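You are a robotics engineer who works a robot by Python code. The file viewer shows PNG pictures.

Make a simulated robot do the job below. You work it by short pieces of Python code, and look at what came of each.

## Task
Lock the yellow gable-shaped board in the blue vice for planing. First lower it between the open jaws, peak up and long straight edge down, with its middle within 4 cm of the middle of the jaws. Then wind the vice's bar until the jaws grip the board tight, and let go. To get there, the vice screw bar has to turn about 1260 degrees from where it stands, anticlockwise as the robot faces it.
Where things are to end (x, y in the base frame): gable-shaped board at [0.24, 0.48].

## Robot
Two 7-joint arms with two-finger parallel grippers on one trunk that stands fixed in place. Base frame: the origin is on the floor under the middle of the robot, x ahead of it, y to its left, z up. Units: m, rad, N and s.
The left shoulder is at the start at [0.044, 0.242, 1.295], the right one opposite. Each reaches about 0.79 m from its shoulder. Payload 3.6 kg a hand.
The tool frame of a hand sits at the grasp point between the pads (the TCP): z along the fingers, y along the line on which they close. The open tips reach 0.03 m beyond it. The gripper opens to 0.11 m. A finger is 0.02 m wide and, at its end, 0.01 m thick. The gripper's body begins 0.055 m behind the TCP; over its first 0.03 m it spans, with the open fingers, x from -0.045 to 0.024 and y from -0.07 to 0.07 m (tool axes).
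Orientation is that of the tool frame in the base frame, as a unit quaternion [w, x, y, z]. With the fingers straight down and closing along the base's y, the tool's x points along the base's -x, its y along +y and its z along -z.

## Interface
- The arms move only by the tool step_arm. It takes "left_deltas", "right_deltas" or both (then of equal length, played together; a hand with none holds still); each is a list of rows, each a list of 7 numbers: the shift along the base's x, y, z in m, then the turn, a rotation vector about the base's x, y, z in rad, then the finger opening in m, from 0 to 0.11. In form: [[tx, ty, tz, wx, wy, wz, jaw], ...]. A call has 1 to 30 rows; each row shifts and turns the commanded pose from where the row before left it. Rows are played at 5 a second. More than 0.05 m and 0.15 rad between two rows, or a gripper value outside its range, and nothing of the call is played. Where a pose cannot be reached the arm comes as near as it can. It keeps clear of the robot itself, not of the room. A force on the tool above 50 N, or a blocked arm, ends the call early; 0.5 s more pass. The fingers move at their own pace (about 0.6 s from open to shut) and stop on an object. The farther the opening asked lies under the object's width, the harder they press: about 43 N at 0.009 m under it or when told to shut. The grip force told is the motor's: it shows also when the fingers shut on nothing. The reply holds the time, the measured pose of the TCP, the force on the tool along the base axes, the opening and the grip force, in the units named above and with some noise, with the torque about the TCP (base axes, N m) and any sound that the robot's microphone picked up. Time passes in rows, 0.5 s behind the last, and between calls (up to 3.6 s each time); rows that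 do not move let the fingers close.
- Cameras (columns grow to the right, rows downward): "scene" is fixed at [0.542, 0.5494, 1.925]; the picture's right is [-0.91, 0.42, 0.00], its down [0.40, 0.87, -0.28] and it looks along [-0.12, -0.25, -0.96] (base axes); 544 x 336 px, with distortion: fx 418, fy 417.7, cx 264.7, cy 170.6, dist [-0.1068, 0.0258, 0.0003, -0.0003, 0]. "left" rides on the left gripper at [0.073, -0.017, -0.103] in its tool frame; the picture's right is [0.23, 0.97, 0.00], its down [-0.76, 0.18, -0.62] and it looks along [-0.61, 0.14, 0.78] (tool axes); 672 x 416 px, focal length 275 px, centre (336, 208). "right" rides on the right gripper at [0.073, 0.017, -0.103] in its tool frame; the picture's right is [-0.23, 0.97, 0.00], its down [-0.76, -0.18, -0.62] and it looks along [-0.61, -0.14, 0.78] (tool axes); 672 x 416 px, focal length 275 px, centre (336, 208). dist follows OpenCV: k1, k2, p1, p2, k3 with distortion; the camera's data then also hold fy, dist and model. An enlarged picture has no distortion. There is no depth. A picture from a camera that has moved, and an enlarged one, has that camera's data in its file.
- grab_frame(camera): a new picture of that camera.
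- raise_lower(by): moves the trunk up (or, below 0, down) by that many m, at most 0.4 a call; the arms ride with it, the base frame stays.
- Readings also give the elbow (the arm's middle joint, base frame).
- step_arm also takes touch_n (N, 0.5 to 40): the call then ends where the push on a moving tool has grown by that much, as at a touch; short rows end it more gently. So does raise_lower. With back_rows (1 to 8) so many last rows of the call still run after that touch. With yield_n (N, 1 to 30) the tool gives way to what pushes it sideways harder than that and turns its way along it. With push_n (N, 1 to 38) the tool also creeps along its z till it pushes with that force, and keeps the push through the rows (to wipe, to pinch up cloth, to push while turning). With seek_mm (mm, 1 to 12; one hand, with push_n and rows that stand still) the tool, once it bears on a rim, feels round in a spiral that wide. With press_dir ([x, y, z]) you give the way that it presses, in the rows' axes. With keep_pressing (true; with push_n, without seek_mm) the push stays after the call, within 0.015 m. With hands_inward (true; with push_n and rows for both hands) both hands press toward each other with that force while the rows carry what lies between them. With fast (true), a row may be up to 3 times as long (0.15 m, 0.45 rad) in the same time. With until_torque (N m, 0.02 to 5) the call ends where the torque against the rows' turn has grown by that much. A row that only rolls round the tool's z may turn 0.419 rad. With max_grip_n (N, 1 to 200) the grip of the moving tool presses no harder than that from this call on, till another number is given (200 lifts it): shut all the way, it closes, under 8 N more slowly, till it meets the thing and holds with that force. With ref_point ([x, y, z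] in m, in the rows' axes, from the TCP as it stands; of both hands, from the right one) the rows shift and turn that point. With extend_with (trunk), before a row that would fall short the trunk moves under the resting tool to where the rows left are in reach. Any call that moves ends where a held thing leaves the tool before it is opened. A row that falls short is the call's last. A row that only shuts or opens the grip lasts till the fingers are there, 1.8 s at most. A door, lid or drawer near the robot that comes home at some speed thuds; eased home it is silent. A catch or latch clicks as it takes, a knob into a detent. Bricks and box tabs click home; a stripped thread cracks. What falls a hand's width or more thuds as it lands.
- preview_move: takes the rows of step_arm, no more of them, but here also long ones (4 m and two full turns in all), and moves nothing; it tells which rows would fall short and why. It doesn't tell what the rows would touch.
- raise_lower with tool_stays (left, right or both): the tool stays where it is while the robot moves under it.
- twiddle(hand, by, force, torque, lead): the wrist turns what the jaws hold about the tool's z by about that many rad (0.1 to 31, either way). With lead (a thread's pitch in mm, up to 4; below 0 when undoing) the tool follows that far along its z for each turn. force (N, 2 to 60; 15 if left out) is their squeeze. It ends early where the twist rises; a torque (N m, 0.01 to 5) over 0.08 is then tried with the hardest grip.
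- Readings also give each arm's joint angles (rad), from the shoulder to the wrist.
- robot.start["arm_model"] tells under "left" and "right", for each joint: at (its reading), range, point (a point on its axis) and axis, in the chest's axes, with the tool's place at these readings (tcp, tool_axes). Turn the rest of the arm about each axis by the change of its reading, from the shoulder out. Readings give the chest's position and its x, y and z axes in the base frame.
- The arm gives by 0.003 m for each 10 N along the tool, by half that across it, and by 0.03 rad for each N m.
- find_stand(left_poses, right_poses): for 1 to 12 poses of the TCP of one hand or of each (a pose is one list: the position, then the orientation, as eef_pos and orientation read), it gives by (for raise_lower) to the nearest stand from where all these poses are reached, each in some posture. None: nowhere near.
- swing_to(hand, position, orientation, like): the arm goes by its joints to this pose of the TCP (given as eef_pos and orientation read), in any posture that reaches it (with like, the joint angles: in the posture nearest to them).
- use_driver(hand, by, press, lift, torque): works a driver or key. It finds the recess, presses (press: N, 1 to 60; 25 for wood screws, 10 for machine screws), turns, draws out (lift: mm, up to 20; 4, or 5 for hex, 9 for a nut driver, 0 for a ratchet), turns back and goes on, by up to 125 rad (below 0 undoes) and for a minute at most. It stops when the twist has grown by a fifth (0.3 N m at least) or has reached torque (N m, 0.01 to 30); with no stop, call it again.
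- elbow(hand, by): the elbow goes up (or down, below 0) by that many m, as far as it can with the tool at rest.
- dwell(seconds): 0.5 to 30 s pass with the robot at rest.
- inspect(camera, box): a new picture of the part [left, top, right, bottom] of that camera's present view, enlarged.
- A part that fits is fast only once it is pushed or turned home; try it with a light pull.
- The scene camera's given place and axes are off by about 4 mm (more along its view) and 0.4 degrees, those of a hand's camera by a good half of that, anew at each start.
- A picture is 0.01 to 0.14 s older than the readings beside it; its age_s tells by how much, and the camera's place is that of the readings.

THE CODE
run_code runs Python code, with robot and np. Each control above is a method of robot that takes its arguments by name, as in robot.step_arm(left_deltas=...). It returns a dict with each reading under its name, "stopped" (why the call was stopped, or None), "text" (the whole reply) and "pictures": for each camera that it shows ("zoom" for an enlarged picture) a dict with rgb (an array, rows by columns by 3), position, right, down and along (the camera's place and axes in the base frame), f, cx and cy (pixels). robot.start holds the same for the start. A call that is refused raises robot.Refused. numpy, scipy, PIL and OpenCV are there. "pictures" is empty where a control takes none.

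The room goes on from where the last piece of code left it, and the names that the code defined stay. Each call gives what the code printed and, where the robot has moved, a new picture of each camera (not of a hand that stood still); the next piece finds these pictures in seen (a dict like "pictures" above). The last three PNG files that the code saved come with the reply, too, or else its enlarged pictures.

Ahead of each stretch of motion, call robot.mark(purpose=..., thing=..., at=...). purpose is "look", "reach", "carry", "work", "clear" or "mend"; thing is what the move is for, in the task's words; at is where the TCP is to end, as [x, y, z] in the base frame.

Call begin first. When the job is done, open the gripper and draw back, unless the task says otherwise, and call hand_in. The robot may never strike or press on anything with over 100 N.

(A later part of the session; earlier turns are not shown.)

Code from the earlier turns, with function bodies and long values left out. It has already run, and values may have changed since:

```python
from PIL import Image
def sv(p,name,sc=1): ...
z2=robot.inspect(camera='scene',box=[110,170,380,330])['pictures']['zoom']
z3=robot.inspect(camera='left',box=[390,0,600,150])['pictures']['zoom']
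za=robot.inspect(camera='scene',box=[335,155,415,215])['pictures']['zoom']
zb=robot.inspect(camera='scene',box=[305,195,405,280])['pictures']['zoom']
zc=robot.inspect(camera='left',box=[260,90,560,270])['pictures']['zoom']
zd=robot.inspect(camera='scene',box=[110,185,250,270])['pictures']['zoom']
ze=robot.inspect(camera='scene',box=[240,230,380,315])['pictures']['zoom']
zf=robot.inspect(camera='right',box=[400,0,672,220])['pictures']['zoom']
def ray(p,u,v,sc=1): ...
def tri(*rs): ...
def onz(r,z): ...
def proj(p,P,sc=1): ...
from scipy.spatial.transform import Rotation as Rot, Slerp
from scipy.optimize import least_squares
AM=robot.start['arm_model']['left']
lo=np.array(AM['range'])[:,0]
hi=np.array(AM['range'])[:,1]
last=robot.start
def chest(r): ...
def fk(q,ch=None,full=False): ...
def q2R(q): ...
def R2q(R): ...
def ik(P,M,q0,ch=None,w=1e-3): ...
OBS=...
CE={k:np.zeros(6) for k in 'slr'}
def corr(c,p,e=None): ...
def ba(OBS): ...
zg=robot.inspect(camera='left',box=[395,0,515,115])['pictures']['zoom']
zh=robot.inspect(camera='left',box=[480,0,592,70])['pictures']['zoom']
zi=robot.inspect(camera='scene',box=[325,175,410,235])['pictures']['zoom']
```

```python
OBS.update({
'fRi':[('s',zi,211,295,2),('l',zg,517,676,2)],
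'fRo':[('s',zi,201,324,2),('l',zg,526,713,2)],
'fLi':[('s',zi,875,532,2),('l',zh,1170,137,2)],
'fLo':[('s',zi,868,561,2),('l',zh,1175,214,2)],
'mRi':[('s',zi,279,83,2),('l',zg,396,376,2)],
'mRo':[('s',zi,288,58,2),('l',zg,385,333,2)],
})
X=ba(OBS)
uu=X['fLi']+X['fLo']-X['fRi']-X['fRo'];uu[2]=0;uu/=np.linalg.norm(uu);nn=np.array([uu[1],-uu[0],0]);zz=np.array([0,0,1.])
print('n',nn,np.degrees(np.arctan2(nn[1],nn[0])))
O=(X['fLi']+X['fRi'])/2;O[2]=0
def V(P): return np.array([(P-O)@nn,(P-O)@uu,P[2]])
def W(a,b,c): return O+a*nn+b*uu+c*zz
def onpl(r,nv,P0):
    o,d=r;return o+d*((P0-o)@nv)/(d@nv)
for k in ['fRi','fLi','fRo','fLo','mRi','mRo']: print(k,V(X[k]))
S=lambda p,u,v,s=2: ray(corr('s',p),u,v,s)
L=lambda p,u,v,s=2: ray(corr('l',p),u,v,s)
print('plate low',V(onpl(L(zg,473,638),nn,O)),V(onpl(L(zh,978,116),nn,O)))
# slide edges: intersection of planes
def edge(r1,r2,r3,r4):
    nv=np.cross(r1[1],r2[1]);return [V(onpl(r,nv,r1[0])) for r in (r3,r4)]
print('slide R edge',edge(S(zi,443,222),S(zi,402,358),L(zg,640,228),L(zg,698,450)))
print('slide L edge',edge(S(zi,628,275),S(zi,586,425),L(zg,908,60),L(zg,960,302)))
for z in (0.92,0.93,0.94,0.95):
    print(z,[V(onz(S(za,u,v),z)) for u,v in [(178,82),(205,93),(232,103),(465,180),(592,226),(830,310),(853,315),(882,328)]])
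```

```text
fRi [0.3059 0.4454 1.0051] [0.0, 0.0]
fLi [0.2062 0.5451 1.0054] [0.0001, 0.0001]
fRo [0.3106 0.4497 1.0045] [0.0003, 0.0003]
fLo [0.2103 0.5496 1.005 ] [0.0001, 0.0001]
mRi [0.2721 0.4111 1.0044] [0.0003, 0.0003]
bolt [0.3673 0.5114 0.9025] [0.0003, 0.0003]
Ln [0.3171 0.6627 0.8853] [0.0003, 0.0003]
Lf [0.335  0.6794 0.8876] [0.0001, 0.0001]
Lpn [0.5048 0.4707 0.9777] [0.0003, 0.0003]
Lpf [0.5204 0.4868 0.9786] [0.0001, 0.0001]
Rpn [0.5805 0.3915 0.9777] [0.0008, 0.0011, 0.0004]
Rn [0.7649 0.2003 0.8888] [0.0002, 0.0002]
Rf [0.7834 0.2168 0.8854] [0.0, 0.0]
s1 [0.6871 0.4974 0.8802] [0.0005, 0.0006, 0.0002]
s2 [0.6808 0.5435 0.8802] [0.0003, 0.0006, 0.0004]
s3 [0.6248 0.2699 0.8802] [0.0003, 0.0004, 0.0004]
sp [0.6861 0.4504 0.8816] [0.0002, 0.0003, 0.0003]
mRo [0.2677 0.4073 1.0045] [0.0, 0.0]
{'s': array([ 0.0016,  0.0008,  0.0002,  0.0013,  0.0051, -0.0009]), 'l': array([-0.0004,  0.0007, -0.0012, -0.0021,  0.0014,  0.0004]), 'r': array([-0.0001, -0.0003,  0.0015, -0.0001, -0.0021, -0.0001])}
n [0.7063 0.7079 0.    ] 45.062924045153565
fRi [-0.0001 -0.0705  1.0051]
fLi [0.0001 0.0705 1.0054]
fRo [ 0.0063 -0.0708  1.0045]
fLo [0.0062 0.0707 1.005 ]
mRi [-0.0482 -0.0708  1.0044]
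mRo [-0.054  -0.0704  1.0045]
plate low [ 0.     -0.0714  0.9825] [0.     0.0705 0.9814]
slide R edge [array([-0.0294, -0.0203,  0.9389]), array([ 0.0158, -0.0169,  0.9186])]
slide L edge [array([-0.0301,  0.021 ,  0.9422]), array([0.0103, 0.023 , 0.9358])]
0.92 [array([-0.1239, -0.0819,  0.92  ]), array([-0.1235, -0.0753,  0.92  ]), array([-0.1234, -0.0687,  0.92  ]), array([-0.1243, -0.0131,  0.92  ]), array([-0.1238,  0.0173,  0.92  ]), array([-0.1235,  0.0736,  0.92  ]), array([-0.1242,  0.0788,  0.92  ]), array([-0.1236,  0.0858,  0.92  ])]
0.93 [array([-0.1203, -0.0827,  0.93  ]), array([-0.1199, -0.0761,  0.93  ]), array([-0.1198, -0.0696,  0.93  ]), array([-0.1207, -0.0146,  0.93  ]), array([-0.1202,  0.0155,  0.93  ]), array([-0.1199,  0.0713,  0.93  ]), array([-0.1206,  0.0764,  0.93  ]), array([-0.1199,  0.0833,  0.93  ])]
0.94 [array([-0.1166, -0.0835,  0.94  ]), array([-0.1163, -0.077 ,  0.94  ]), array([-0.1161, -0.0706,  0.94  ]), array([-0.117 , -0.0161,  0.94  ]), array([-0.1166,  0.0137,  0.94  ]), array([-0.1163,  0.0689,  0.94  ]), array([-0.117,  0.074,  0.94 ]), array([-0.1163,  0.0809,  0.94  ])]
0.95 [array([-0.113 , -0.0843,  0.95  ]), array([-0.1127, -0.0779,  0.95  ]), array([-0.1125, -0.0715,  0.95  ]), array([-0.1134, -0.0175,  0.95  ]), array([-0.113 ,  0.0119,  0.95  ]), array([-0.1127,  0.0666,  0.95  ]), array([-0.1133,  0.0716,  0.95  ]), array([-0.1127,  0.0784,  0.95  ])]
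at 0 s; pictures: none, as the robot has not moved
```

```python
for z in (0.935,0.94,0.945,0.95,0.955):
    print(z,'L',[round(V(onz(r,z))[1],4) for r in (L(zg,640,228),L(zg,698,450),L(zg,908,60),L(zg,960,302))],'S',[round(V(onz(r,z))[1],4) for r in (S(zi,443,222),S(zi,402,358),S(zi,628,275),S(zi,586,425))])
Lm=(X['Ln']+X['Lf'])/2;Rm=(X['Rn']+X['Rf'])/2
bu=Lm-Rm;bu[2]=0;print('len',np.linalg.norm(bu));bu/=np.linalg.norm(bu);bn=np.array([bu[1],-bu[0],0])
Bc=(Lm+Rm)/2;print(Bc,(X['Lpn']+X['Rpn'])/2+bn*0.0118,np.degrees(np.arctan2(bn[1],bn[0])))
def frame(y,z):
    y=np.array(y,float);z=np.array(z,float);return np.array([np.cross(y,z),y,z]).T
def track(poses,q,ch=None,n=8,show=True):
    P,M=fk(q,ch);q=np.array(q)
    for P2,M2 in poses:
        rv=Rot.from_matrix(M2@M.T).as_rotvec();em=0
        for s in np.linspace(0,1,n+1)[1:]:
            q,e=ik(P+(P2-P)*s,Rot.from_rotvec(rv*s).as_matrix()@M,q,ch);em=max(em,e)
        P,M=P2,M2
        if show: print(P,q.round(2),round(em,4),'elbow',fk(q,ch,True)[2][3].round(2))
    return q
for sg in (1,-1):
    print(sg)
    Mg=frame(sg*bn,-zz);Mv=frame(sg*nn,-zz);Mc=frame(sg*zz,nn)
    hub=W(-0.12-0.023,0,0.93)
    ps=[(np.r_[Bc[:2],1.07],Mg),(np.r_[Bc[:2],0.98],Mg),(np.r_[Bc[:2],1.13],Mg),(W(-0.03,0,1.13),Mv),(W(-0.03,0,1.045),Mv),(W(-0.03,0,1.1),Mv),(hub-0.03*nn+0.055*zz,Mc)]
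    ps+=[(hub+0.055*(np.cos(a)*-uu+np.sin(a)*zz),Mc) for a in np.radians([90,180,270,360,450])]
    track(ps,last['left_joint angles'])
    rows=[];P=np.array(last['left_eef_pos']);M=q2R(last['left_orientation'])
    for P2,M2 in ps:
        rows.append([*(P2-P),*Rot.from_matrix(M2@M.T).as_rotvec(),0.05]);P,M=P2,M2
    print(robot.preview_move(left_deltas=[[float(x) for x in r] for r in rows])['text'])
```

```text
0.935 L [np.float64(-0.0194), np.float64(-0.0208), np.float64(0.0236), np.float64(0.0232)] S [np.float64(-0.02), np.float64(-0.0196), np.float64(0.022), np.float64(0.0226)]
0.94 L [np.float64(-0.0206), np.float64(-0.022), np.float64(0.0218), np.float64(0.0215)] S [np.float64(-0.0207), np.float64(-0.0204), np.float64(0.0211), np.float64(0.0217)]
0.945 L [np.float64(-0.0218), np.float64(-0.0232), np.float64(0.02), np.float64(0.0197)] S [np.float64(-0.0214), np.float64(-0.0211), np.float64(0.0201), np.float64(0.0207)]
0.95 L [np.float64(-0.023), np.float64(-0.0245), np.float64(0.0183), np.float64(0.0179)] S [np.float64(-0.0221), np.float64(-0.0218), np.float64(0.0192), np.float64(0.0198)]
0.955 L [np.float64(-0.0242), np.float64(-0.0257), np.float64(0.0165), np.float64(0.0162)] S [np.float64(-0.0228), np.float64(-0.0225), np.float64(0.0183), np.float64(0.0189)]
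len 0.6440001336580716
[0.5501 0.4398 0.8868] [0.5511 0.4393 0.9777] 44.096262822409805
1
[0.5501 0.4398 1.07  ] [ 1.11  0.71 -0.57  1.08  1.8  -2.4   0.16] 0.0 elbow [0.27 0.43 1.19]
[0.5501 0.4398 0.98  ] [ 0.98  0.65 -0.56  0.97  1.54 -2.08 -0.09] 0.0 elbow [0.26 0.42 1.16]
[0.5501 0.4398 1.13  ] [ 1.26  0.75 -0.67  1.08  2.02 -2.56  0.32] 0.0 elbow [0.28 0.44 1.23]
[0.2348 0.474  1.13  ] [ 1.    2.04 -1.04  2.29  2.23 -1.61  0.  ] 0.0 elbow [-0.04  0.53  1.38]
[0.2348 0.474  1.045 ] [ 0.98  1.94 -1.31  2.27  1.9  -1.36 -0.03] 0.0 elbow [-0.02  0.54  1.35]
[0.2348 0.474  1.1   ] [ 1.    2.01 -1.14  2.29  2.11 -1.52 -0.01] 0.0 elbow [-0.04  0.54  1.37]
[0.1338 0.3728 0.985 ] [ 1.48  2.57 -2.57  2.51 -1.   -0.99  0.99] 0.1779 elbow [-0.21  0.43  1.31]
[0.155 0.394 0.985] [ 1.57  2.57 -2.57  2.51 -0.91 -0.98  0.88] 0.1757 elbow [-0.21  0.43  1.29]
[0.1161 0.4329 0.93  ] [ 1.54  2.57 -2.57  2.4  -0.95 -0.93  0.98] 0.1757 elbow [-0.21  0.43  1.29]
[0.155 0.394 0.875] [ 1.67  2.57 -2.57  2.39 -0.81 -0.76  0.72] 0.2282 elbow [-0.21  0.43  1.26]
[0.1939 0.3552 0.93  ] [ 1.7   2.57 -2.57  2.51 -0.74 -0.82  0.6 ] 0.2262 elbow [-0.21  0.43  1.25]
[0.155 0.394 0.985] [ 1.57  2.57 -2.57  2.51 -0.91 -0.98  0.88] 0.2081 elbow [-0.21  0.43  1.29]
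left hand would fall short: row 7, 8, 9, 10, 11, 12 (row 7: joint 4 at its end (1 is at the shoulder); short by 0.16 m and 1.361 rad; another posture of the arm reaches the last pose; with extend_with the robot looks for a place from which the rows are in reach)
-1
[0.5501 0.4398 1.07  ] [ 1.77  0.86 -1.96  1.08  2.28 -1.63  3.  ] 0.0 elbow [0.27 0.46 1.31]
[0.5501 0.4398 0.98  ] [ 1.58  0.8  -1.96  0.97  2.19 -1.41  2.88] 0.0 elbow [0.28 0.45 1.27]
[0.5501 0.4398 1.13  ] [ 1.99  0.83 -2.16  1.08  2.44 -1.68  3.  ] 0.0 elbow [0.26 0.46 1.36]
[0.2348 0.474  1.13  ] [ 0.54  2.23 -0.82  2.29  2.23 -1.22  2.91] 0.0856 elbow [-0.02  0.5   1.46]
[0.2348 0.474  1.045 ] [ 0.39  2.07 -0.92  2.27  1.89 -1.    3.  ] 0.0 elbow [0.02 0.53 1.42]
[0.2348 0.474  1.1   ] [ 0.46  2.2  -0.85  2.29  2.12 -1.1   2.92] 0.0 elbow [-0.    0.51  1.45]
[0.1338 0.3728 0.985 ] [ 1.99  2.57 -2.57  2.51 -0.17 -0.85  3.  ] 0.2264 elbow [-0.19  0.43  1.19]
[0.155 0.394 0.985] [ 2.03  2.57 -2.57  2.51 -0.16 -0.9   3.  ] 0.2239 elbow [-0.18  0.43  1.18]
[0.1161 0.4329 0.93  ] [ 1.97  2.57 -2.57  2.41 -0.14 -0.82  3.  ] 0.2274 elbow [-0.19  0.43  1.19]
[0.155 0.394 0.875] [ 1.96  2.57 -2.57  2.37 -0.14 -0.68  3.  ] 0.2507 elbow [-0.19  0.43  1.19]
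[0.1939 0.3552 0.93  ] [ 2.    2.57 -2.57  2.51 -0.13 -0.81  3.  ] 0.2485 elbow [-0.18  0.43  1.18]
[0.155 0.394 0.985] [ 2.03  2.57 -2.57  2.51 -0.16 -0.9   3.  ] 0.2291 elbow [-0.18  0.43  1.18]
left hand would fall short: row 4, 5, 6, 7, 8, 9, 10, 11, 12 (row 4: joint 3, 7 at its end (1 is at the shoulder); short by 0.251 m and 0.017 rad; another posture of the arm reaches the last pose; with extend_with the robot looks for a place from which the rows are in reach)
at 0 s; pictures: scene
```

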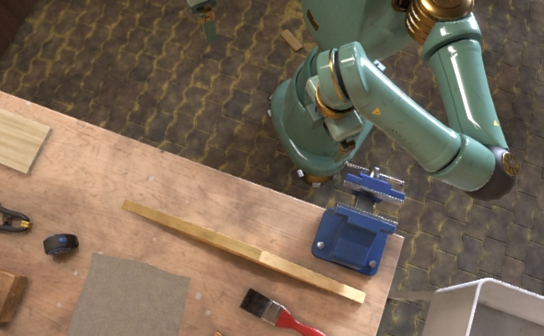

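```python
print([V(onz(S(za,u,v),z)) for z in (0.95,0.97) for u,v in [(385,202),(728,340)]], V(onz(S(za,415,224),1.003)))
cp,cR=chest(last)
qpl=np.array([0.98,1.94,-1.31,2.27,1.9,-1.36,-0.03])
def Mcr(pitch,roll=0,yaw=0):
    p=np.radians(pitch);M=frame(np.cos(p)*zz+np.sin(p)*nn,np.cos(p)*nn-np.sin(p)*zz)
    return Rot.from_rotvec(zz*np.radians(yaw)).as_matrix()@M@Rot.from_rotvec([0,0,np.radians(roll)]).as_matrix()
for dz in (0.08,0.15,0.22):
  for pitch in (0,20,35):
    ch=(cp+dz*zz,cR);Mv=frame(nn,-zz);Mc=Mcr(pitch)
    hub=W(-0.114,0,0.922)-0.03*Mc[:,2]
    print('dz',dz,'pitch',pitch)
    ps=[(W(-0.03,0,1.042+dz),Mv),(W(-0.15,0,1.07),Mcr(70)),(hub-0.03*nn+0.055*zz,Mc)]
    ps+=[(hub+0.055*(np.cos(a)*-uu+np.sin(a)*zz),Mc) for a in np.radians([90,180,270,360])]
    track(ps,qpl,ch,n=6)
```

```text
[array([-0.1023, -0.0328,  0.95  ]), array([-0.0982,  0.0472,  0.95  ]), array([-0.0953, -0.0355,  0.97  ]), array([-0.0913,  0.0429,  0.97  ])] [-0.0812 -0.0326  1.003 ]
dz 0.08 pitch 0
[0.2348 0.474  1.122 ] [ 0.98  1.94 -1.32  2.27  1.89 -1.35 -0.02] 0.0 elbow [-0.02  0.54  1.43]
[0.1501 0.3891 1.07  ] [ 2.01  2.33 -2.57  2.51  1.01 -1.5   0.09] 0.0663 elbow [-0.14  0.48  1.28]
[0.1331 0.3721 0.977 ] [-0.35  0.84 -1.18  1.88 -0.04 -2.86  1.98] 0.0632 elbow [-0.04  0.46  1.16]
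[0.1543 0.3933 0.977 ] [-0.27  0.91 -1.21  1.89 -0.01 -2.8   1.96] 0.0 elbow [-0.02  0.47  1.17]
[0.1154 0.4322 0.922 ] [-0.29  0.86 -1.25  1.6  -0.04 -2.67  2.12] 0.0 elbow [-0.03  0.46  1.16]
[0.1543 0.3933 0.867 ] [-0.11  0.66 -1.35  1.33 -0.05 -2.56  2.06] 0.0 elbow [0.   0.41 1.11]
[0.1932 0.3545 0.922 ] [-0.08  0.71 -1.31  1.63 -0.01 -2.7   1.9 ] 0.0 elbow [0.01 0.42 1.12]
dz 0.08 pitch 20
[0.2348 0.474  1.122 ] [ 0.98  1.94 -1.32  2.27  1.89 -1.35 -0.02] 0.0 elbow [-0.02  0.54  1.43]
[0.1501 0.3891 1.07  ] [ 2.01  2.33 -2.57  2.51  1.01 -1.5   0.09] 0.0663 elbow [-0.14  0.48  1.28]
[0.1344 0.3734 0.9873] [-0.11  1.05 -1.49  2.2   0.33 -2.86  2.06] 0.0652 elbow [0.01 0.5  1.2 ]
[0.1556 0.3946 0.9873] [ 0.02  1.12 -1.57  2.2   0.33 -2.75  2.01] 0.0 elbow [0.04 0.51 1.21]
[0.1167 0.4334 0.9323] [ 0.03  1.09 -1.7   1.94  0.23 -2.56  2.12] 0.0 elbow [0.03 0.5  1.2 ]
[0.1556 0.3946 0.8773] [ 0.15  0.88 -1.72  1.73  0.25 -2.47  2.02] 0.0 elbow [0.06 0.46 1.15]
[0.1945 0.3557 0.9323] [ 0.15  0.9  -1.59  1.98  0.34 -2.65  1.9 ] 0.0 elbow [0.06 0.47 1.16]
dz 0.08 pitch 35
[0.2348 0.474  1.122 ] [ 0.98  1.94 -1.32  2.27  1.89 -1.35 -0.02] 0.0 elbow [-0.02  0.54  1.43]
[0.1501 0.3891 1.07  ] [ 2.01  2.33 -2.57  2.51  1.01 -1.5   0.09] 0.0663 elbow [-0.14  0.48  1.28]
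[0.137  0.3759 0.9942] [ 0.52  1.14 -2.15  2.4   0.69 -2.82  2.27] 0.0651 elbow [0.1  0.52 1.23]
[0.1581 0.3972 0.9942] [ 0.76  1.18 -2.33  2.39  0.58 -2.59  2.14] 0.0 elbow [0.12 0.52 1.26]
[0.1192 0.436  0.9392] [ 0.72  1.12 -2.47  2.14  0.43 -2.4   2.23] 0.0 elbow [0.12 0.51 1.24]
[0.1581 0.3972 0.8842] [ 0.68  0.9  -2.35  1.95  0.57 -2.34  2.2 ] 0.0 elbow [0.15 0.47 1.19]
[0.1971 0.3583 0.9392] [ 0.72  0.95 -2.19  2.18  0.73 -2.56  2.12] 0.0 elbow [0.15 0.48 1.21]
dz 0.15 pitch 0
[0.2348 0.474  1.192 ] [ 0.98  1.94 -1.32  2.27  1.89 -1.35 -0.02] 0.0 elbow [-0.02  0.54  1.5 ]
[0.1501 0.3891 1.07  ] [ 1.4   1.67 -2.57  2.51  0.45 -1.34  1.  ] 0.0143 elbow [0.02 0.55 1.42]
[0.1331 0.3721 0.977 ] [-0.18  0.72 -1.35  1.55  0.13 -2.86  2.2 ] 0.0 elbow [-0.01  0.43  1.2 ]
[0.1543 0.3933 0.977 ] [-0.1   0.77 -1.4   1.55  0.15 -2.8   2.17] 0.0 elbow [0.01 0.44 1.2 ]
[0.1154 0.4322 0.922 ] [-0.09  0.67 -1.49  1.19  0.13 -2.61  2.31] 0.0 elbow [0.   0.41 1.19]
[0.1543 0.3933 0.867 ] [ 0.05  0.39 -1.63  0.76  0.12 -2.38  2.24] 0.0 elbow [0.04 0.33 1.15]
[0.1932 0.3545 0.922 ] [ 0.06  0.55 -1.51  1.23  0.15 -2.64  2.11] 0.0 elbow [0.04 0.38 1.16]
dz 0.15 pitch 20
[0.2348 0.474  1.192 ] [ 0.98  1.94 -1.32  2.27  1.89 -1.35 -0.02] 0.0 elbow [-0.02  0.54  1.5 ]
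[0.1501 0.3891 1.07  ] [ 1.4   1.67 -2.57  2.51  0.45 -1.34  1.  ] 0.0143 elbow [0.02 0.55 1.42]
[0.1344 0.3734 0.9873] [ 0.14  0.91 -1.77  1.91  0.54 -2.86  2.29] 0.0028 elbow [0.05 0.47 1.23]
[0.1556 0.3946 0.9873] [ 0.28  0.95 -1.88  1.91  0.53 -2.75  2.25] 0.0 elbow [0.08 0.48 1.24]
[0.1167 0.4334 0.9323] [ 0.27  0.87 -2.03  1.62  0.45 -2.53  2.34] 0.0 elbow [0.07 0.46 1.23]
[0.1556 0.3946 0.8773] [ 0.33  0.64 -2.07  1.36  0.48 -2.37  2.24] 0.0 elbow [0.1  0.41 1.19]
[0.1945 0.3557 0.9323] [ 0.37  0.73 -1.92  1.66  0.56 -2.6   2.16] 0.0 elbow [0.11 0.43 1.2 ]
dz 0.15 pitch 35
[0.2348 0.474  1.192 ] [ 0.98  1.94 -1.32  2.27  1.89 -1.35 -0.02] 0.0 elbow [-0.02  0.54  1.5 ]
[0.1501 0.3891 1.07  ] [ 1.4   1.67 -2.57  2.51  0.45 -1.34  1.  ] 0.0143 elbow [0.02 0.55 1.42]
[0.137  0.3759 0.9942] [ 0.48  1.   -2.12  2.13  0.54 -2.55  2.16] 0.0044 elbow [0.11 0.49 1.27]
[0.1581 0.3972 0.9942] [ 0.61  1.05 -2.21  2.12  0.48 -2.4   2.08] 0.0 elbow [0.12 0.5  1.29]
[0.1192 0.436  0.9392] [ 0.54  0.97 -2.31  1.86  0.37 -2.21  2.18] 0.0 elbow [0.11 0.49 1.26]
[0.1581 0.3972 0.8842] [ 0.54  0.76 -2.26  1.63  0.45 -2.1   2.11] 0.0 elbow [0.14 0.44 1.22]
[0.1971 0.3583 0.9392] [ 0.62  0.83 -2.15  1.89  0.57 -2.31  2.03] 0.0 elbow [0.15 0.45 1.24]
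dz 0.22 pitch 0
[0.2348 0.474  1.262 ] [ 0.98  1.94 -1.32  2.27  1.89 -1.35 -0.02] 0.0 elbow [-0.02  0.54  1.57]
[0.1501 0.3891 1.07  ] [ 0.68  1.43 -1.98  2.33  0.34 -1.34  1.21] 0.0 elbow [0.07 0.55 1.45]
[0.1331 0.3721 0.977 ] [-0.07  0.52 -1.47  1.12  0.1  -2.64  2.24] 0.0 elbow [0.01 0.37 1.23]
[0.1543 0.3933 0.977 ] [-0.01  0.57 -1.51  1.13  0.11 -2.57  2.2 ] 0.0 elbow [0.03 0.39 1.24]
[0.1154 0.4322 0.922 ] [-0.02  0.3  -1.67  0.42  0.06 -2.18  2.33] 0.0 elbow [0.01 0.3  1.21]
[0.1543 0.3933 0.867 ] [ 0.03  0.12 -1.56  0.19 -0.17 -1.92  2.16] 0.0388 elbow [0.03 0.25 1.2 ]
[0.1932 0.3545 0.922 ] [ 0.05  0.22 -1.4   0.54 -0.21 -2.17  2.05] 0.0307 elbow [0.04 0.28 1.2 ]
dz 0.22 pitch 20
[0.2348 0.474  1.262 ] [ 0.98  1.94 -1.32  2.27  1.89 -1.35 -0.02] 0.0 elbow [-0.02  0.54  1.57]
[0.1501 0.3891 1.07  ] [ 0.68  1.43 -1.98  2.33  0.34 -1.34  1.21] 0.0 elbow [0.07 0.55 1.45]
[0.1344 0.3734 0.9873] [ 0.06  0.76 -1.67  1.58  0.2  -2.44  2.03] 0.0 elbow [0.04 0.44 1.27]
[0.1556 0.3946 0.9873] [ 0.14  0.81 -1.72  1.58  0.2  -2.36  1.99] 0.0 elbow [0.06 0.45 1.28]
[0.1167 0.4334 0.9323] [ 0.1   0.7  -1.81  1.23  0.13 -2.15  2.11] 0.0 elbow [0.04 0.42 1.26]
[0.1556 0.3946 0.8773] [ 0.16  0.42 -1.87  0.82  0.13 -1.92  2.04] 0.0 elbow [0.06 0.34 1.22]
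[0.1945 0.3557 0.9323] [ 0.22  0.57 -1.76  1.27  0.2  -2.19  1.92] 0.0 elbow [0.08 0.39 1.24]
dz 0.22 pitch 35
[0.2348 0.474  1.262 ] [ 0.98  1.94 -1.32  2.27  1.89 -1.35 -0.02] 0.0 elbow [-0.02  0.54  1.57]
[0.1501 0.3891 1.07  ] [ 0.68  1.43 -1.98  2.33  0.34 -1.34  1.21] 0.0 elbow [0.07 0.55 1.45]
[0.137  0.3759 0.9942] [ 0.22  0.91 -1.83  1.83  0.23 -2.19  1.88] 0.0 elbow [0.07 0.47 1.3 ]
[0.1581 0.3972 0.9942] [ 0.3   0.96 -1.86  1.82  0.21 -2.09  1.83] 0.0 elbow [0.08 0.48 1.32]
[0.1192 0.436  0.9392] [ 0.24  0.87 -1.94  1.52  0.1  -1.91  1.95] 0.0 elbow [0.07 0.46 1.3 ]
[0.1581 0.3972 0.8842] [ 0.28  0.65 -1.94  1.23  0.14 -1.77  1.88] 0.0 elbow [0.09 0.41 1.25]
[0.1971 0.3583 0.9392] [ 0.34  0.74 -1.85  1.55  0.24 -1.98  1.77] 0.0 elbow [0.1  0.43 1.27]
at 0 s; pictures: none, as the robot has not moved
```

```python
def pose(r=None):
    r=r or last;return np.array(r['left_eef_pos']),q2R(r['left_orientation'])
def mkrows(Ps,Ms,jaws,P=None,M=None):
    if P is None: P,M=pose()
    if np.isscalar(jaws): jaws=[jaws]*len(Ps)
    rows=[]
    for P2,M2,j in zip(Ps,Ms,jaws):
        rows.append([float(x) for x in (*(P2-P),*Rot.from_matrix(M2@M.T).as_rotvec(),j)]);P,M=P2,M2
    return rows
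def ease(n):
    s=np.linspace(0,1,n+1)[1:];return 0.5-0.5*np.cos(np.pi*s)
def bez(C,s):
    C=[np.array(c,float) for c in C]
    while len(C)>1: C=[a+(b-a)*s for a,b in zip(C,C[1:])]
    return C[0]
def path(C,M2,n,j0,j1=None):
    P,M=pose();rv=Rot.from_matrix(M2@M.T).as_rotvec();ss=ease(n);j1=j0 if j1 is None else j1
    return mkrows([bez([P]+list(C),s) for s in ss],[Rot.from_rotvec(rv*s).as_matrix()@M for s in ss],[j0+(j1-j0)*s for s in ss])
def show(r):
    print('t',r['time'],'stop',r['stopped'],'P',r['left_eef_pos'],'V',V(np.array(r['left_eef_pos'])),'F',r['left_ft_force'],'T',r['left_torque'],'w',r['left_gripper_width'],r['left_grasp_force'],'q',r['left_joint angles'],'elb',r['left_elbow'],'chest',r['chest position'])
def go(rows,**k):
    global last
    last=robot.step_arm(left_deltas=rows,**k);show(last);return last
Bc=np.array([0.5505,0.4396,0.978]);Mg=frame(bn,-zz)
robot.mark(purpose='reach',thing='yellow gable-shaped board',at=[0.5505,0.4396,0.982])
r=go(path([Bc+0.2*zz-0.03*bn,Bc+0.075*zz],Mg,13,0.11,0.07))
print(pose()[1],Mg)
p1=last['pictures']['left']
zj=robot.inspect(camera='left',box=[180,0,560,260])['pictures']['zoom'];sv(zj,'a.png',2)
```

```text
t 4.2 stop None P [0.5501, 0.4389, 1.0533] V [ 0.1678 -0.248   1.0533] F [-0.1, 0.1, 0.0] T [-0.04, 0.01, 0.02] w 0.0689 0.1 q [1.108, 0.738, -0.663, 1.077, 1.792, -2.278, 0.112] elb [0.2664, 0.4397, 1.1894] chest [0.0244, 0.0004, 1.296]
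[[-0.6959  0.7181 -0.0026]
 [ 0.7181  0.6959 -0.0011]
 [ 0.0011 -0.0026 -1.    ]] [[-0.6959  0.7182 -0.    ]
 [ 0.7182  0.6959 -0.    ]
 [ 0.      0.     -1.    ]]
Traceback (most recent call last):
  File "code10", line 29, in <module>
    p1=last['pictures']['left']
       ~~~~~~~~~~~~~~~~^^^^^^^^
KeyError: 'left'
at 4 s; pictures: scene, left
```

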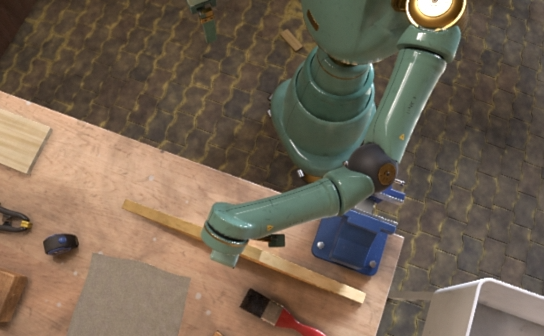

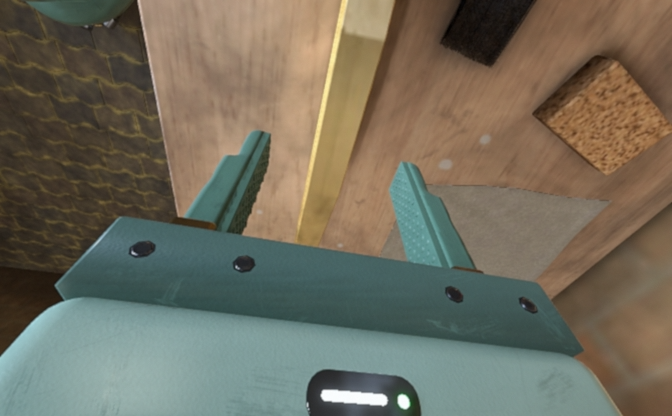

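```python
from PIL import ImageDraw
zj=robot.inspect(camera='left',box=[180,0,560,260])['pictures']['zoom']
def ov(p,pts,name,sc=2,c='l'):
    im=Image.fromarray(p['rgb']);im=im.resize((im.width*sc,im.height*sc),Image.LANCZOS);d=ImageDraw.Draw(im)
    for P in pts:
        u,v=proj(corr(c,p),P,sc);d.ellipse([u-3,v-3,u+3,v+3],outline='red')
    im.save(name)
ov(zj,[X[k] for k in ('Lpn','Lpf','Rpn','s1','s2','sp')],'a.png')
```

```text
at 4 s; pictures: a.png
```

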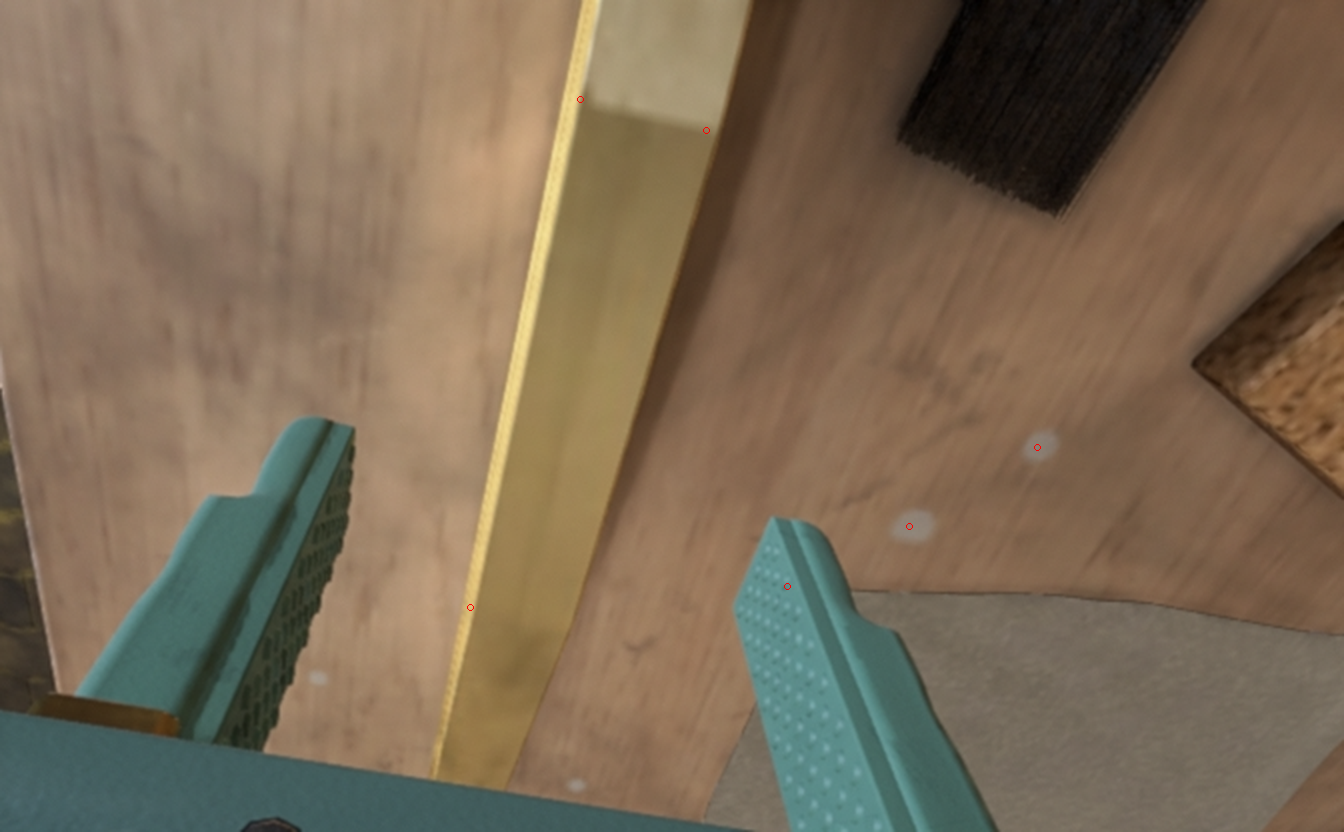

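```python
OBS['Lpn'].append(('l',zj,584,101,2));OBS['Lpf'].append(('l',zj,718,131,2));OBS['Rpn'].append(('l',zj,474,608,2))
OBS['s1'].append(('l',zj,913,526,2));OBS['s2'].append(('l',zj,1040,446,2));OBS['s3'].append(('l',zj,318,679,2))
X=ba(OBS)
Lm=(X['Ln']+X['Lf'])/2;Rm=(X['Rn']+X['Rf'])/2
bu=Lm-Rm;bu[2]=0;bu/=np.linalg.norm(bu);bn=np.array([bu[1],-bu[0],0])
Bc=(X['Lpn']+X['Rpn'])/2+bn*0.0117;print(Bc,(Lm+Rm)/2,np.degrees(np.arctan2(bn[1],bn[0])))
uu=X['fLi']+X['fLo']-X['fRi']-X['fRo'];uu[2]=0;uu/=np.linalg.norm(uu);nn=np.array([uu[1],-uu[0],0]);O=(X['fLi']+X['fRi'])/2;O[2]=0
Mg=frame(bn,-zz)
assert np.linalg.norm(Bc-[0.5505,0.4396,0.978])<0.005
go(path([Bc+0.003*zz],Mg,5,0.07,0.05)+[[0,0,0,0,0,0,0.0]])
```

```text
fRi [0.3067 0.4457 1.0041] [0.0, 0.0]
fLi [0.2069 0.5455 1.0045] [0.0001, 0.0001]
fRo [0.3115 0.45   1.0035] [0.0003, 0.0003]
fLo [0.2111 0.55   1.0041] [0.0001, 0.0001]
mRi [0.273  0.4113 1.0034] [0.0002, 0.0002]
bolt [0.3684 0.5118 0.9013] [0.0003, 0.0003]
Ln [0.318  0.6634 0.8842] [0.0003, 0.0003]
Lf [0.3359 0.6802 0.8865] [0.0001, 0.0001]
Lpn [0.506  0.4709 0.9768] [0.0003, 0.0004, 0.0004]
Lpf [0.522  0.4875 0.9773] [0.0004, 0.0002, 0.0006]
Rpn [0.5818 0.3916 0.9766] [0.0007, 0.0012, 0.0004, 0.0002]
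Rn [0.767  0.2001 0.8874] [0.0002, 0.0002]
Rf [0.7856 0.2166 0.884 ] [0.0, 0.0]
s1 [0.6889 0.498  0.8786] [0.0005, 0.0007, 0.0002, 0.0001]
s2 [0.6825 0.5442 0.8785] [0.0003, 0.0007, 0.0004, 0.0003]
s3 [0.6267 0.2698 0.8786] [0.0002, 0.0004, 0.0005, 0.0004]
sp [0.6879 0.4508 0.88  ] [0.0002, 0.0003, 0.0003]
mRo [0.2686 0.4075 1.0034] [0.0, 0.0]
{'s': array([ 0.0014,  0.0009, -0.0008,  0.0006,  0.0042, -0.001 ]), 'l': array([-0.0007,  0.0008, -0.0002, -0.0022,  0.0018,  0.0009]), 'r': array([-0.0003,  0.0001,  0.0023, -0.0009, -0.0024, -0.0004])}
[0.5523 0.4394 0.9767] [0.5516 0.4401 0.8855] 44.114364787880575
t 6.5 stop None P [0.5514, 0.4398, 0.9788] V [ 0.1686 -0.2479  0.9788] F [-1.0, 0.1, 0.2] T [0.05, 0.24, 0.03] w 0.0259 43.1 q [1.012, 0.679, -0.653, 0.962, 1.583, -2.033, -0.091] elb [0.2662, 0.4207, 1.1653] chest [0.0245, 0.0004, 1.296]
at 7 s; pictures: scene, left
```

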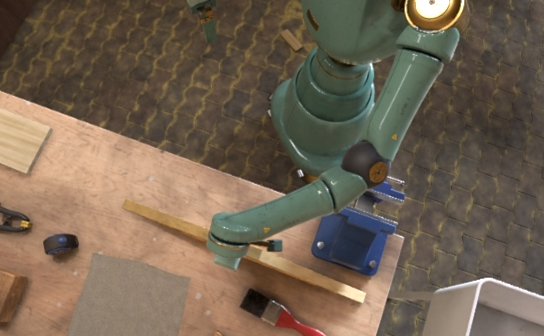

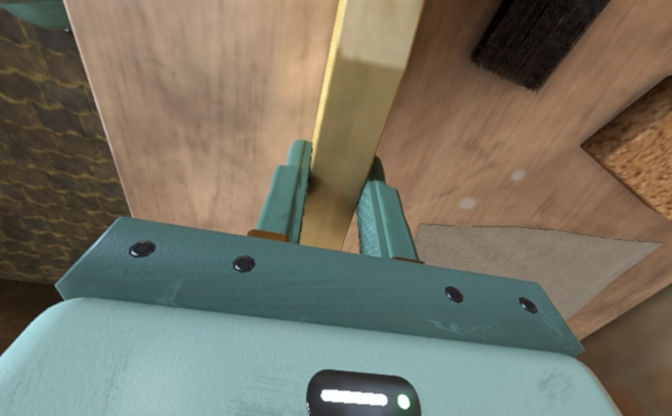

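```python
Pg,Mg0=pose();hb=Pg[2]-0.8786
pts=[W(a,b,z) for a,b,z in [(-0.03,0.322,0.94),(-0.03,-0.322,0.94),(-0.03,0.322,1.04),(0.05,0.22,1.04),(0.12,0.13,1.0),(0.168,0.074,0.88)]]
ov(seen['scene'],pts,'a.png',c='s')
Mv=frame(nn,-zz)
print(V(X['mRi']))
Pabove=W(-0.028,0,1.135)
rows=path([Pg+0.15*zz,Pg+0.19*zz,Pabove+0.035*zz+0.02*nn-0.025*uu,Pabove],Mv,20,0.0)
print(np.array([V(p) for p in Pg+np.cumsum(np.array(rows)[:,:3],0)]))
print(robot.preview_move(left_deltas=rows)['text'])
```

```text
[-0.0482 -0.0709  1.0034]
[[ 0.1686 -0.2479  0.9825]
 [ 0.1686 -0.2479  0.9931]
 [ 0.1685 -0.2478  1.0096]
 [ 0.168  -0.2472  1.0303]
 [ 0.1666 -0.2454  1.0534]
 [ 0.1633 -0.2413  1.0768]
 [ 0.157  -0.2333  1.0988]
 [ 0.1467 -0.2203  1.1181]
 [ 0.1317 -0.2014  1.1337]
 [ 0.1121 -0.1767  1.1451]
 [ 0.089  -0.1475  1.1525]
 [ 0.0641 -0.116   1.156 ]
 [ 0.0396 -0.0851  1.1564]
 [ 0.0176 -0.0575  1.1544]
 [-0.0001 -0.0351  1.1508]
 [-0.0129 -0.019   1.1464]
 [-0.0211 -0.0087  1.142 ]
 [-0.0255 -0.0031  1.1383]
 [-0.0275 -0.0007  1.1359]
 [-0.028   0.      1.135 ]]
every row is in reach
at 7 s; pictures: scene, a.png
```

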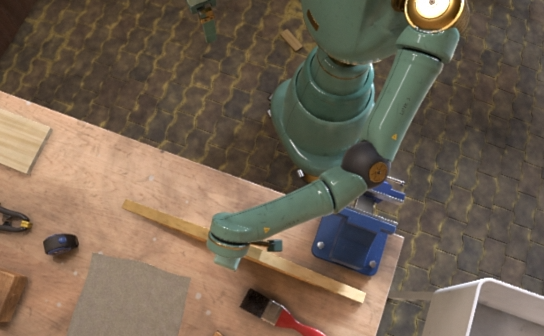

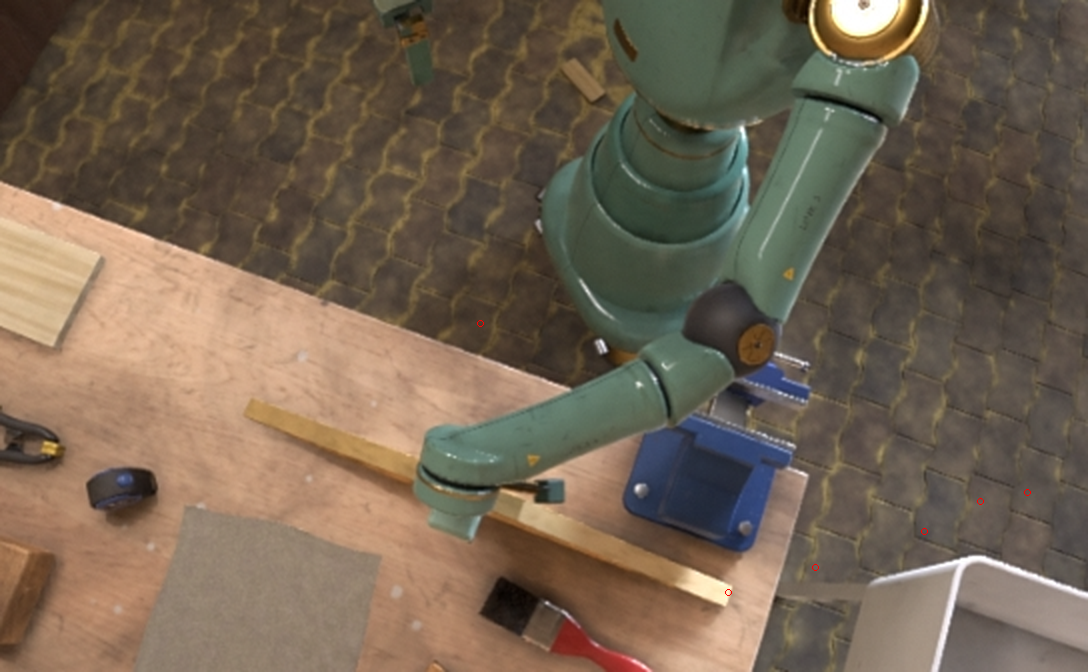

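```python
robot.mark(purpose='carry',thing='yellow gable-shaped board',at=[float(x) for x in W(-0.029,0,1.04)])
go(rows+[[0,0,0,0,0,0,0.0]]*2)
zk=robot.inspect(camera='left',box=[130,0,590,280])['pictures']['zoom']
zl=robot.inspect(camera='scene',box=[220,120,544,280])['pictures']['zoom']
ov(zk,[X[k] for k in ('fRi','fLi','mRi')],'a.png')
P,M=pose()
ov(zl,[P+M@Mg0.T@(X[k]-Pg) for k in ('Ln','Lf','Rn','Rf')],'b.png',c='s')
```

```text
t 11.0 stop None P [0.2378, 0.4751, 1.1355] V [-0.0279 -0.001   1.1355] F [0.3, -0.2, -5.1] T [0.0, -0.02, -0.01] w 0.0259 42.6 q [1.021, 2.039, -1.028, 2.279, 2.258, -1.649, 0.01] elb [-0.0435, 0.531, 1.3742] chest [0.0245, 0.0009, 1.2956]
at 11 s; pictures: scene, left, a.png, b.png
```

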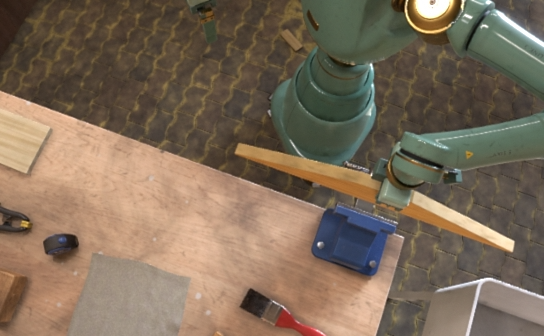

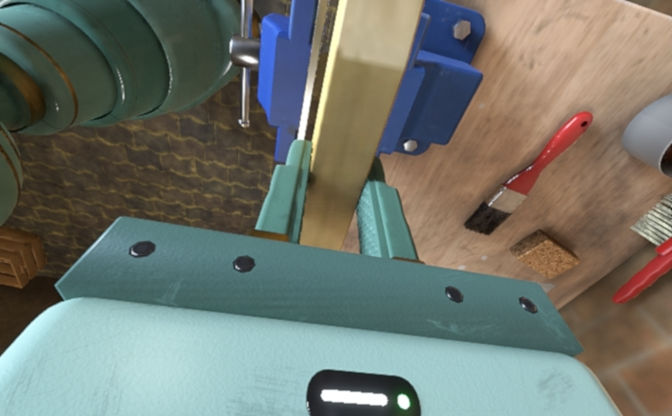

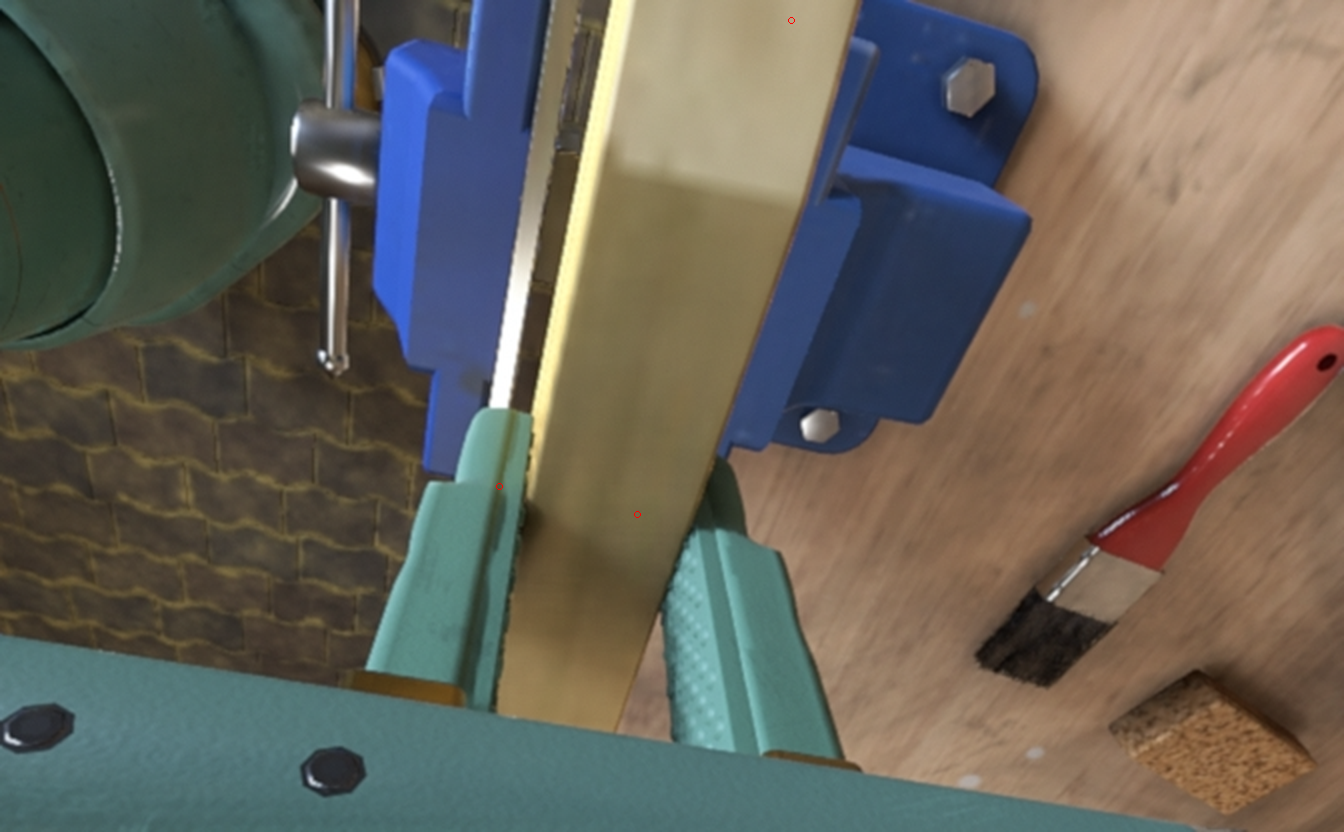

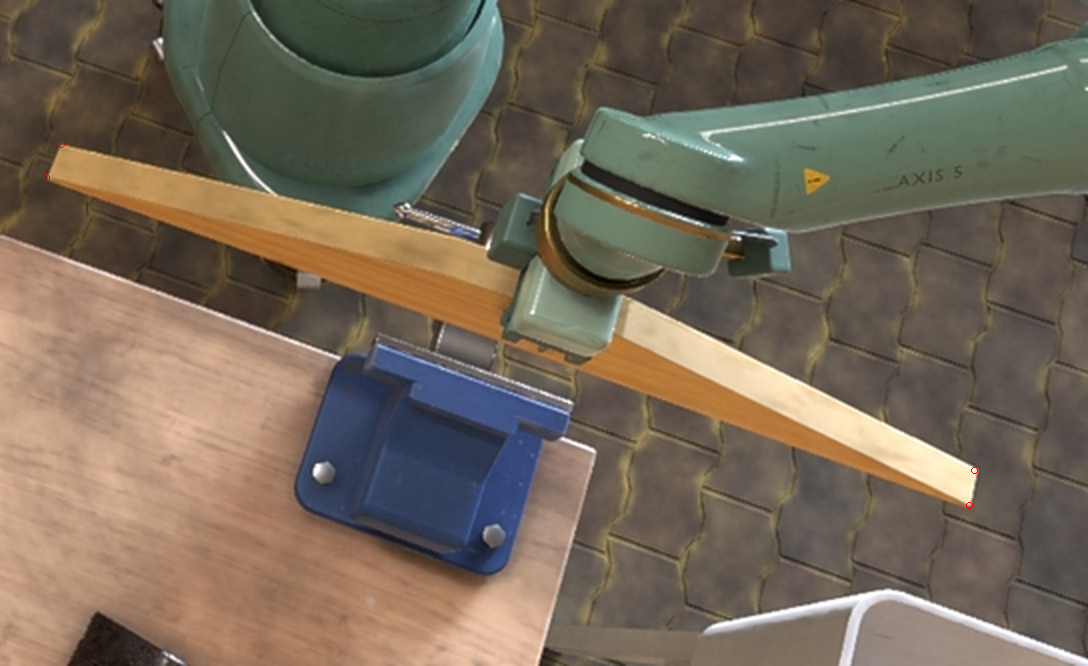

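```python
zm=robot.inspect(camera='left',box=[190,0,350,140])['pictures']['zoom'];sv(zm,'a.png',2)
print('mov jaw inner edge',V(onz(L(zk,578,2),1.0035)),V(onz(L(zk,510,400),1.0035)))
print('ballR',V(tri(L(zk,333,360),S(za,208,94))[0]),tri(L(zk,333,360),S(za,208,94))[1])
print('bolt',tri(L(zk,820,426),S(zb,272,385)),X['bolt'])
print('bar',edge(S(za,208,94),S(za,850,314),L(zk,333,360),L(zk,342,2)))
P,M=pose();print('board bottom',[V(P+M@Mg0.T@(X[k]-Pg)) for k in ('Ln','Lf','Rn','Rf')])
```

```text
mov jaw inner edge [-0.0497  0.0624  1.0035] [-0.0495 -0.0395  1.0035]
ballR [-0.1221 -0.0754  0.9253] [0.0008, 0.0008]
bolt (array([0.3683, 0.5111, 0.8997]), [0.0005, 0.0005]) [0.3684 0.5118 0.9013]
bar [array([-0.1264, -0.0824,  0.9112]), array([-0.1249,  0.0418,  0.9168])]
board bottom [array([-0.0396,  0.3213,  1.0387]), array([-0.015 ,  0.3209,  1.0409]), array([-0.0405, -0.3238,  1.0464]), array([-0.0157, -0.3249,  1.0429])]
at 11 s; pictures: a.png
```

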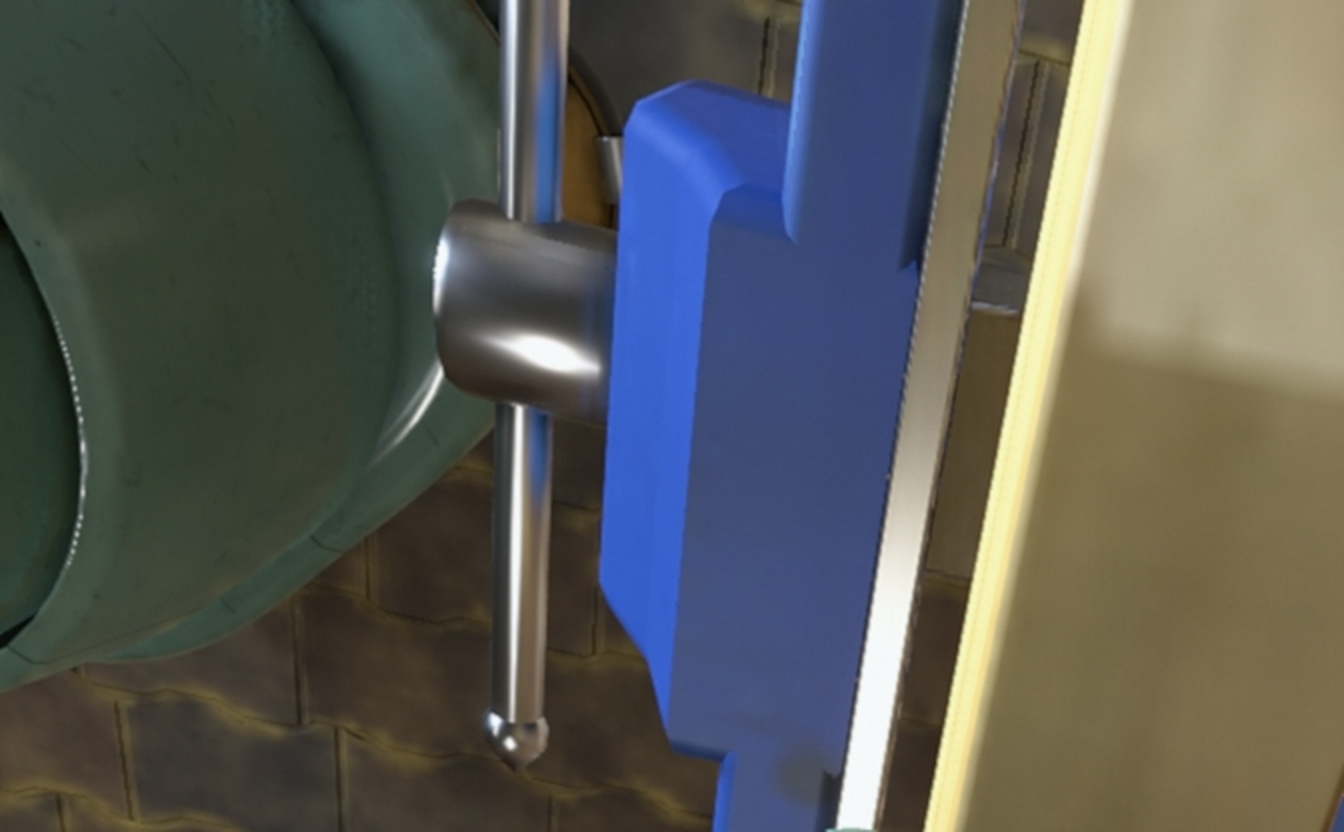

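```python
tilt=Rot.from_matrix(Mg0@Mg.T).as_rotvec()@bn;print(tilt)
Mv2=Rot.from_rotvec(nn*tilt*0.7).as_matrix()@Mv
go(path([W(-0.031,0,1.085)],Mv2,4,0.0))
if not last['stopped'] and abs(last['left_ft_force'][2]+5.1)<2.5:
    go([[0,0,-0.005,0,0,0,0.0]]*8+[[0,0,-0.002,0,0,0,0.0]]*6,touch_n=4)
print(last['text'])
```

```text
0.0026219860090283876
t 12.1 stop None P [0.2346, 0.4732, 1.0854] V [-0.0315 -0.0001  1.0854] F [0.2, -0.4, -5.3] T [0.0, -0.02, 0.01] w 0.0259 43.2 q [1.026, 1.991, -1.204, 2.295, 2.059, -1.506, -0.005] elb [-0.0332, 0.5387, 1.3621] chest [0.0242, 0.0016, 1.2955]
t 15.1 stop stopped in row 12 (left hand): the force on the tool changed by as much as was asked; the commanded pose now lies on the row's line, as far along as the tool got P [0.2358, 0.4735, 1.0419] V [-0.0305 -0.0007  1.0419] F [-0.2, -0.8, -4.1] T [0.01, 0.01, 0.0] w 0.0259 43.1 q [0.99, 1.937, -1.321, 2.272, 1.892, -1.365, -0.019] elb [-0.0173, 0.5457, 1.3492] chest [0.024, 0.0013, 1.2955]
time: 15.1
left_eef_pos: [0.2358, 0.4735, 1.0419]
left_orientation: [-0.002, 0.382, 0.924, -0.001]
left_ft_force: [-0.2, -0.8, -4.1]
left_torque: [0.01, 0.01, 0.0]
left_gripper_width: 0.0259
left_grasp_force: 43.1
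left_joint angles: [0.99, 1.937, -1.321, 2.272, 1.892, -1.365, -0.019]
left_elbow: [-0.0173, 0.5457, 1.3492]
right_eef_pos: [0.4375, 0.0298, 1.2631]
right_orientation: [-0.001, 0.0, 1.0, -0.001]
right_ft_force: [-0.7, 0.5, -0.4]
right_torque: [0.0, -0.01, 0.01]
right_gripper_width: 0.1102
right_grasp_force: 0.1
right_joint angles: [2.114, 0.075, -1.696, 1.36, -1.719, 1.939, -2.513]
right_elbow: [0.3257, -0.2359, 1.4341]
left joints allow a turn about the tool's z of: [2.967, -3.142]
trunk travel left (down, up): [-0.409, 0.354]
chest position: [0.024, 0.0013, 1.2955]
chest axes: [[0.9977, 0.0, -0.0683], [0.0, 1.0, -0.0004], [0.0683, 0.0004, 0.9977]]
stopped in row 12 (left hand): the force on the tool changed by as much as was asked; the commanded pose now lies on the row's line, as far along as the tool got
at 15 s; pictures: scene, left
```

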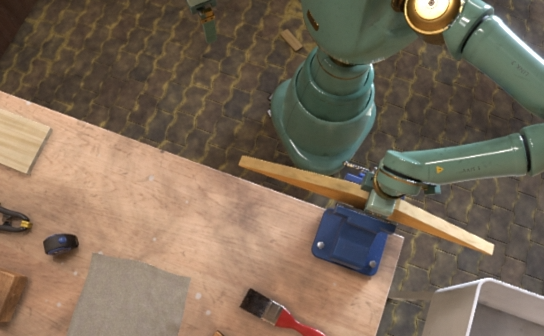

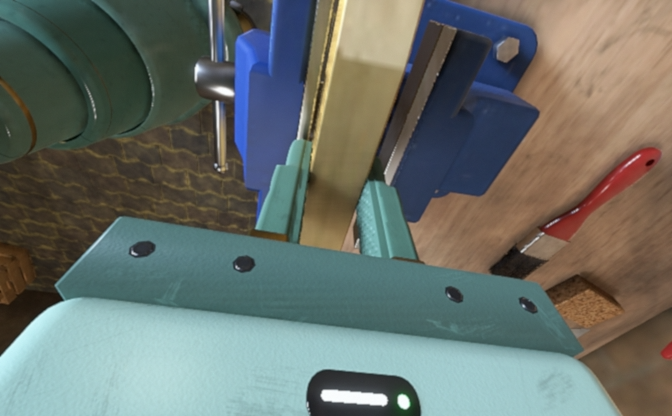

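```python
go([[0,0,-0.0013,0,0,0,0.0]])
if last['left_ft_force'][2]>-2.8:
    robot.mark(purpose='clear',thing='yellow gable-shaped board',at=[float(x) for x in pose()[0]])
    go([[0,0,0,0,0,0,0.042]])
zn=robot.inspect(camera='left',box=[160,0,480,200])['pictures']['zoom'];sv(zn,'a.png',2)
zo=robot.inspect(camera='scene',box=[220,120,544,280])['pictures']['zoom']
P,M=pose()
ov(zo,[P+M@Mg0.T@(X[k]-Pg) for k in ('Ln','Lf','Rn','Rf')],'b.png',c='s')
```

```text
t 15.5 stop None P [0.236, 0.4736, 1.042] V [-0.0303 -0.0008  1.042 ] F [-0.2, -0.7, -2.8] T [-0.01, 0.09, -0.01] w 0.0259 43.3 q [0.99, 1.936, -1.319, 2.269, 1.895, -1.367, -0.021] elb [-0.0173, 0.5457, 1.3492] chest [0.0251, 0.0015, 1.2959]
at 16 s; pictures: scene, a.png, b.png
```

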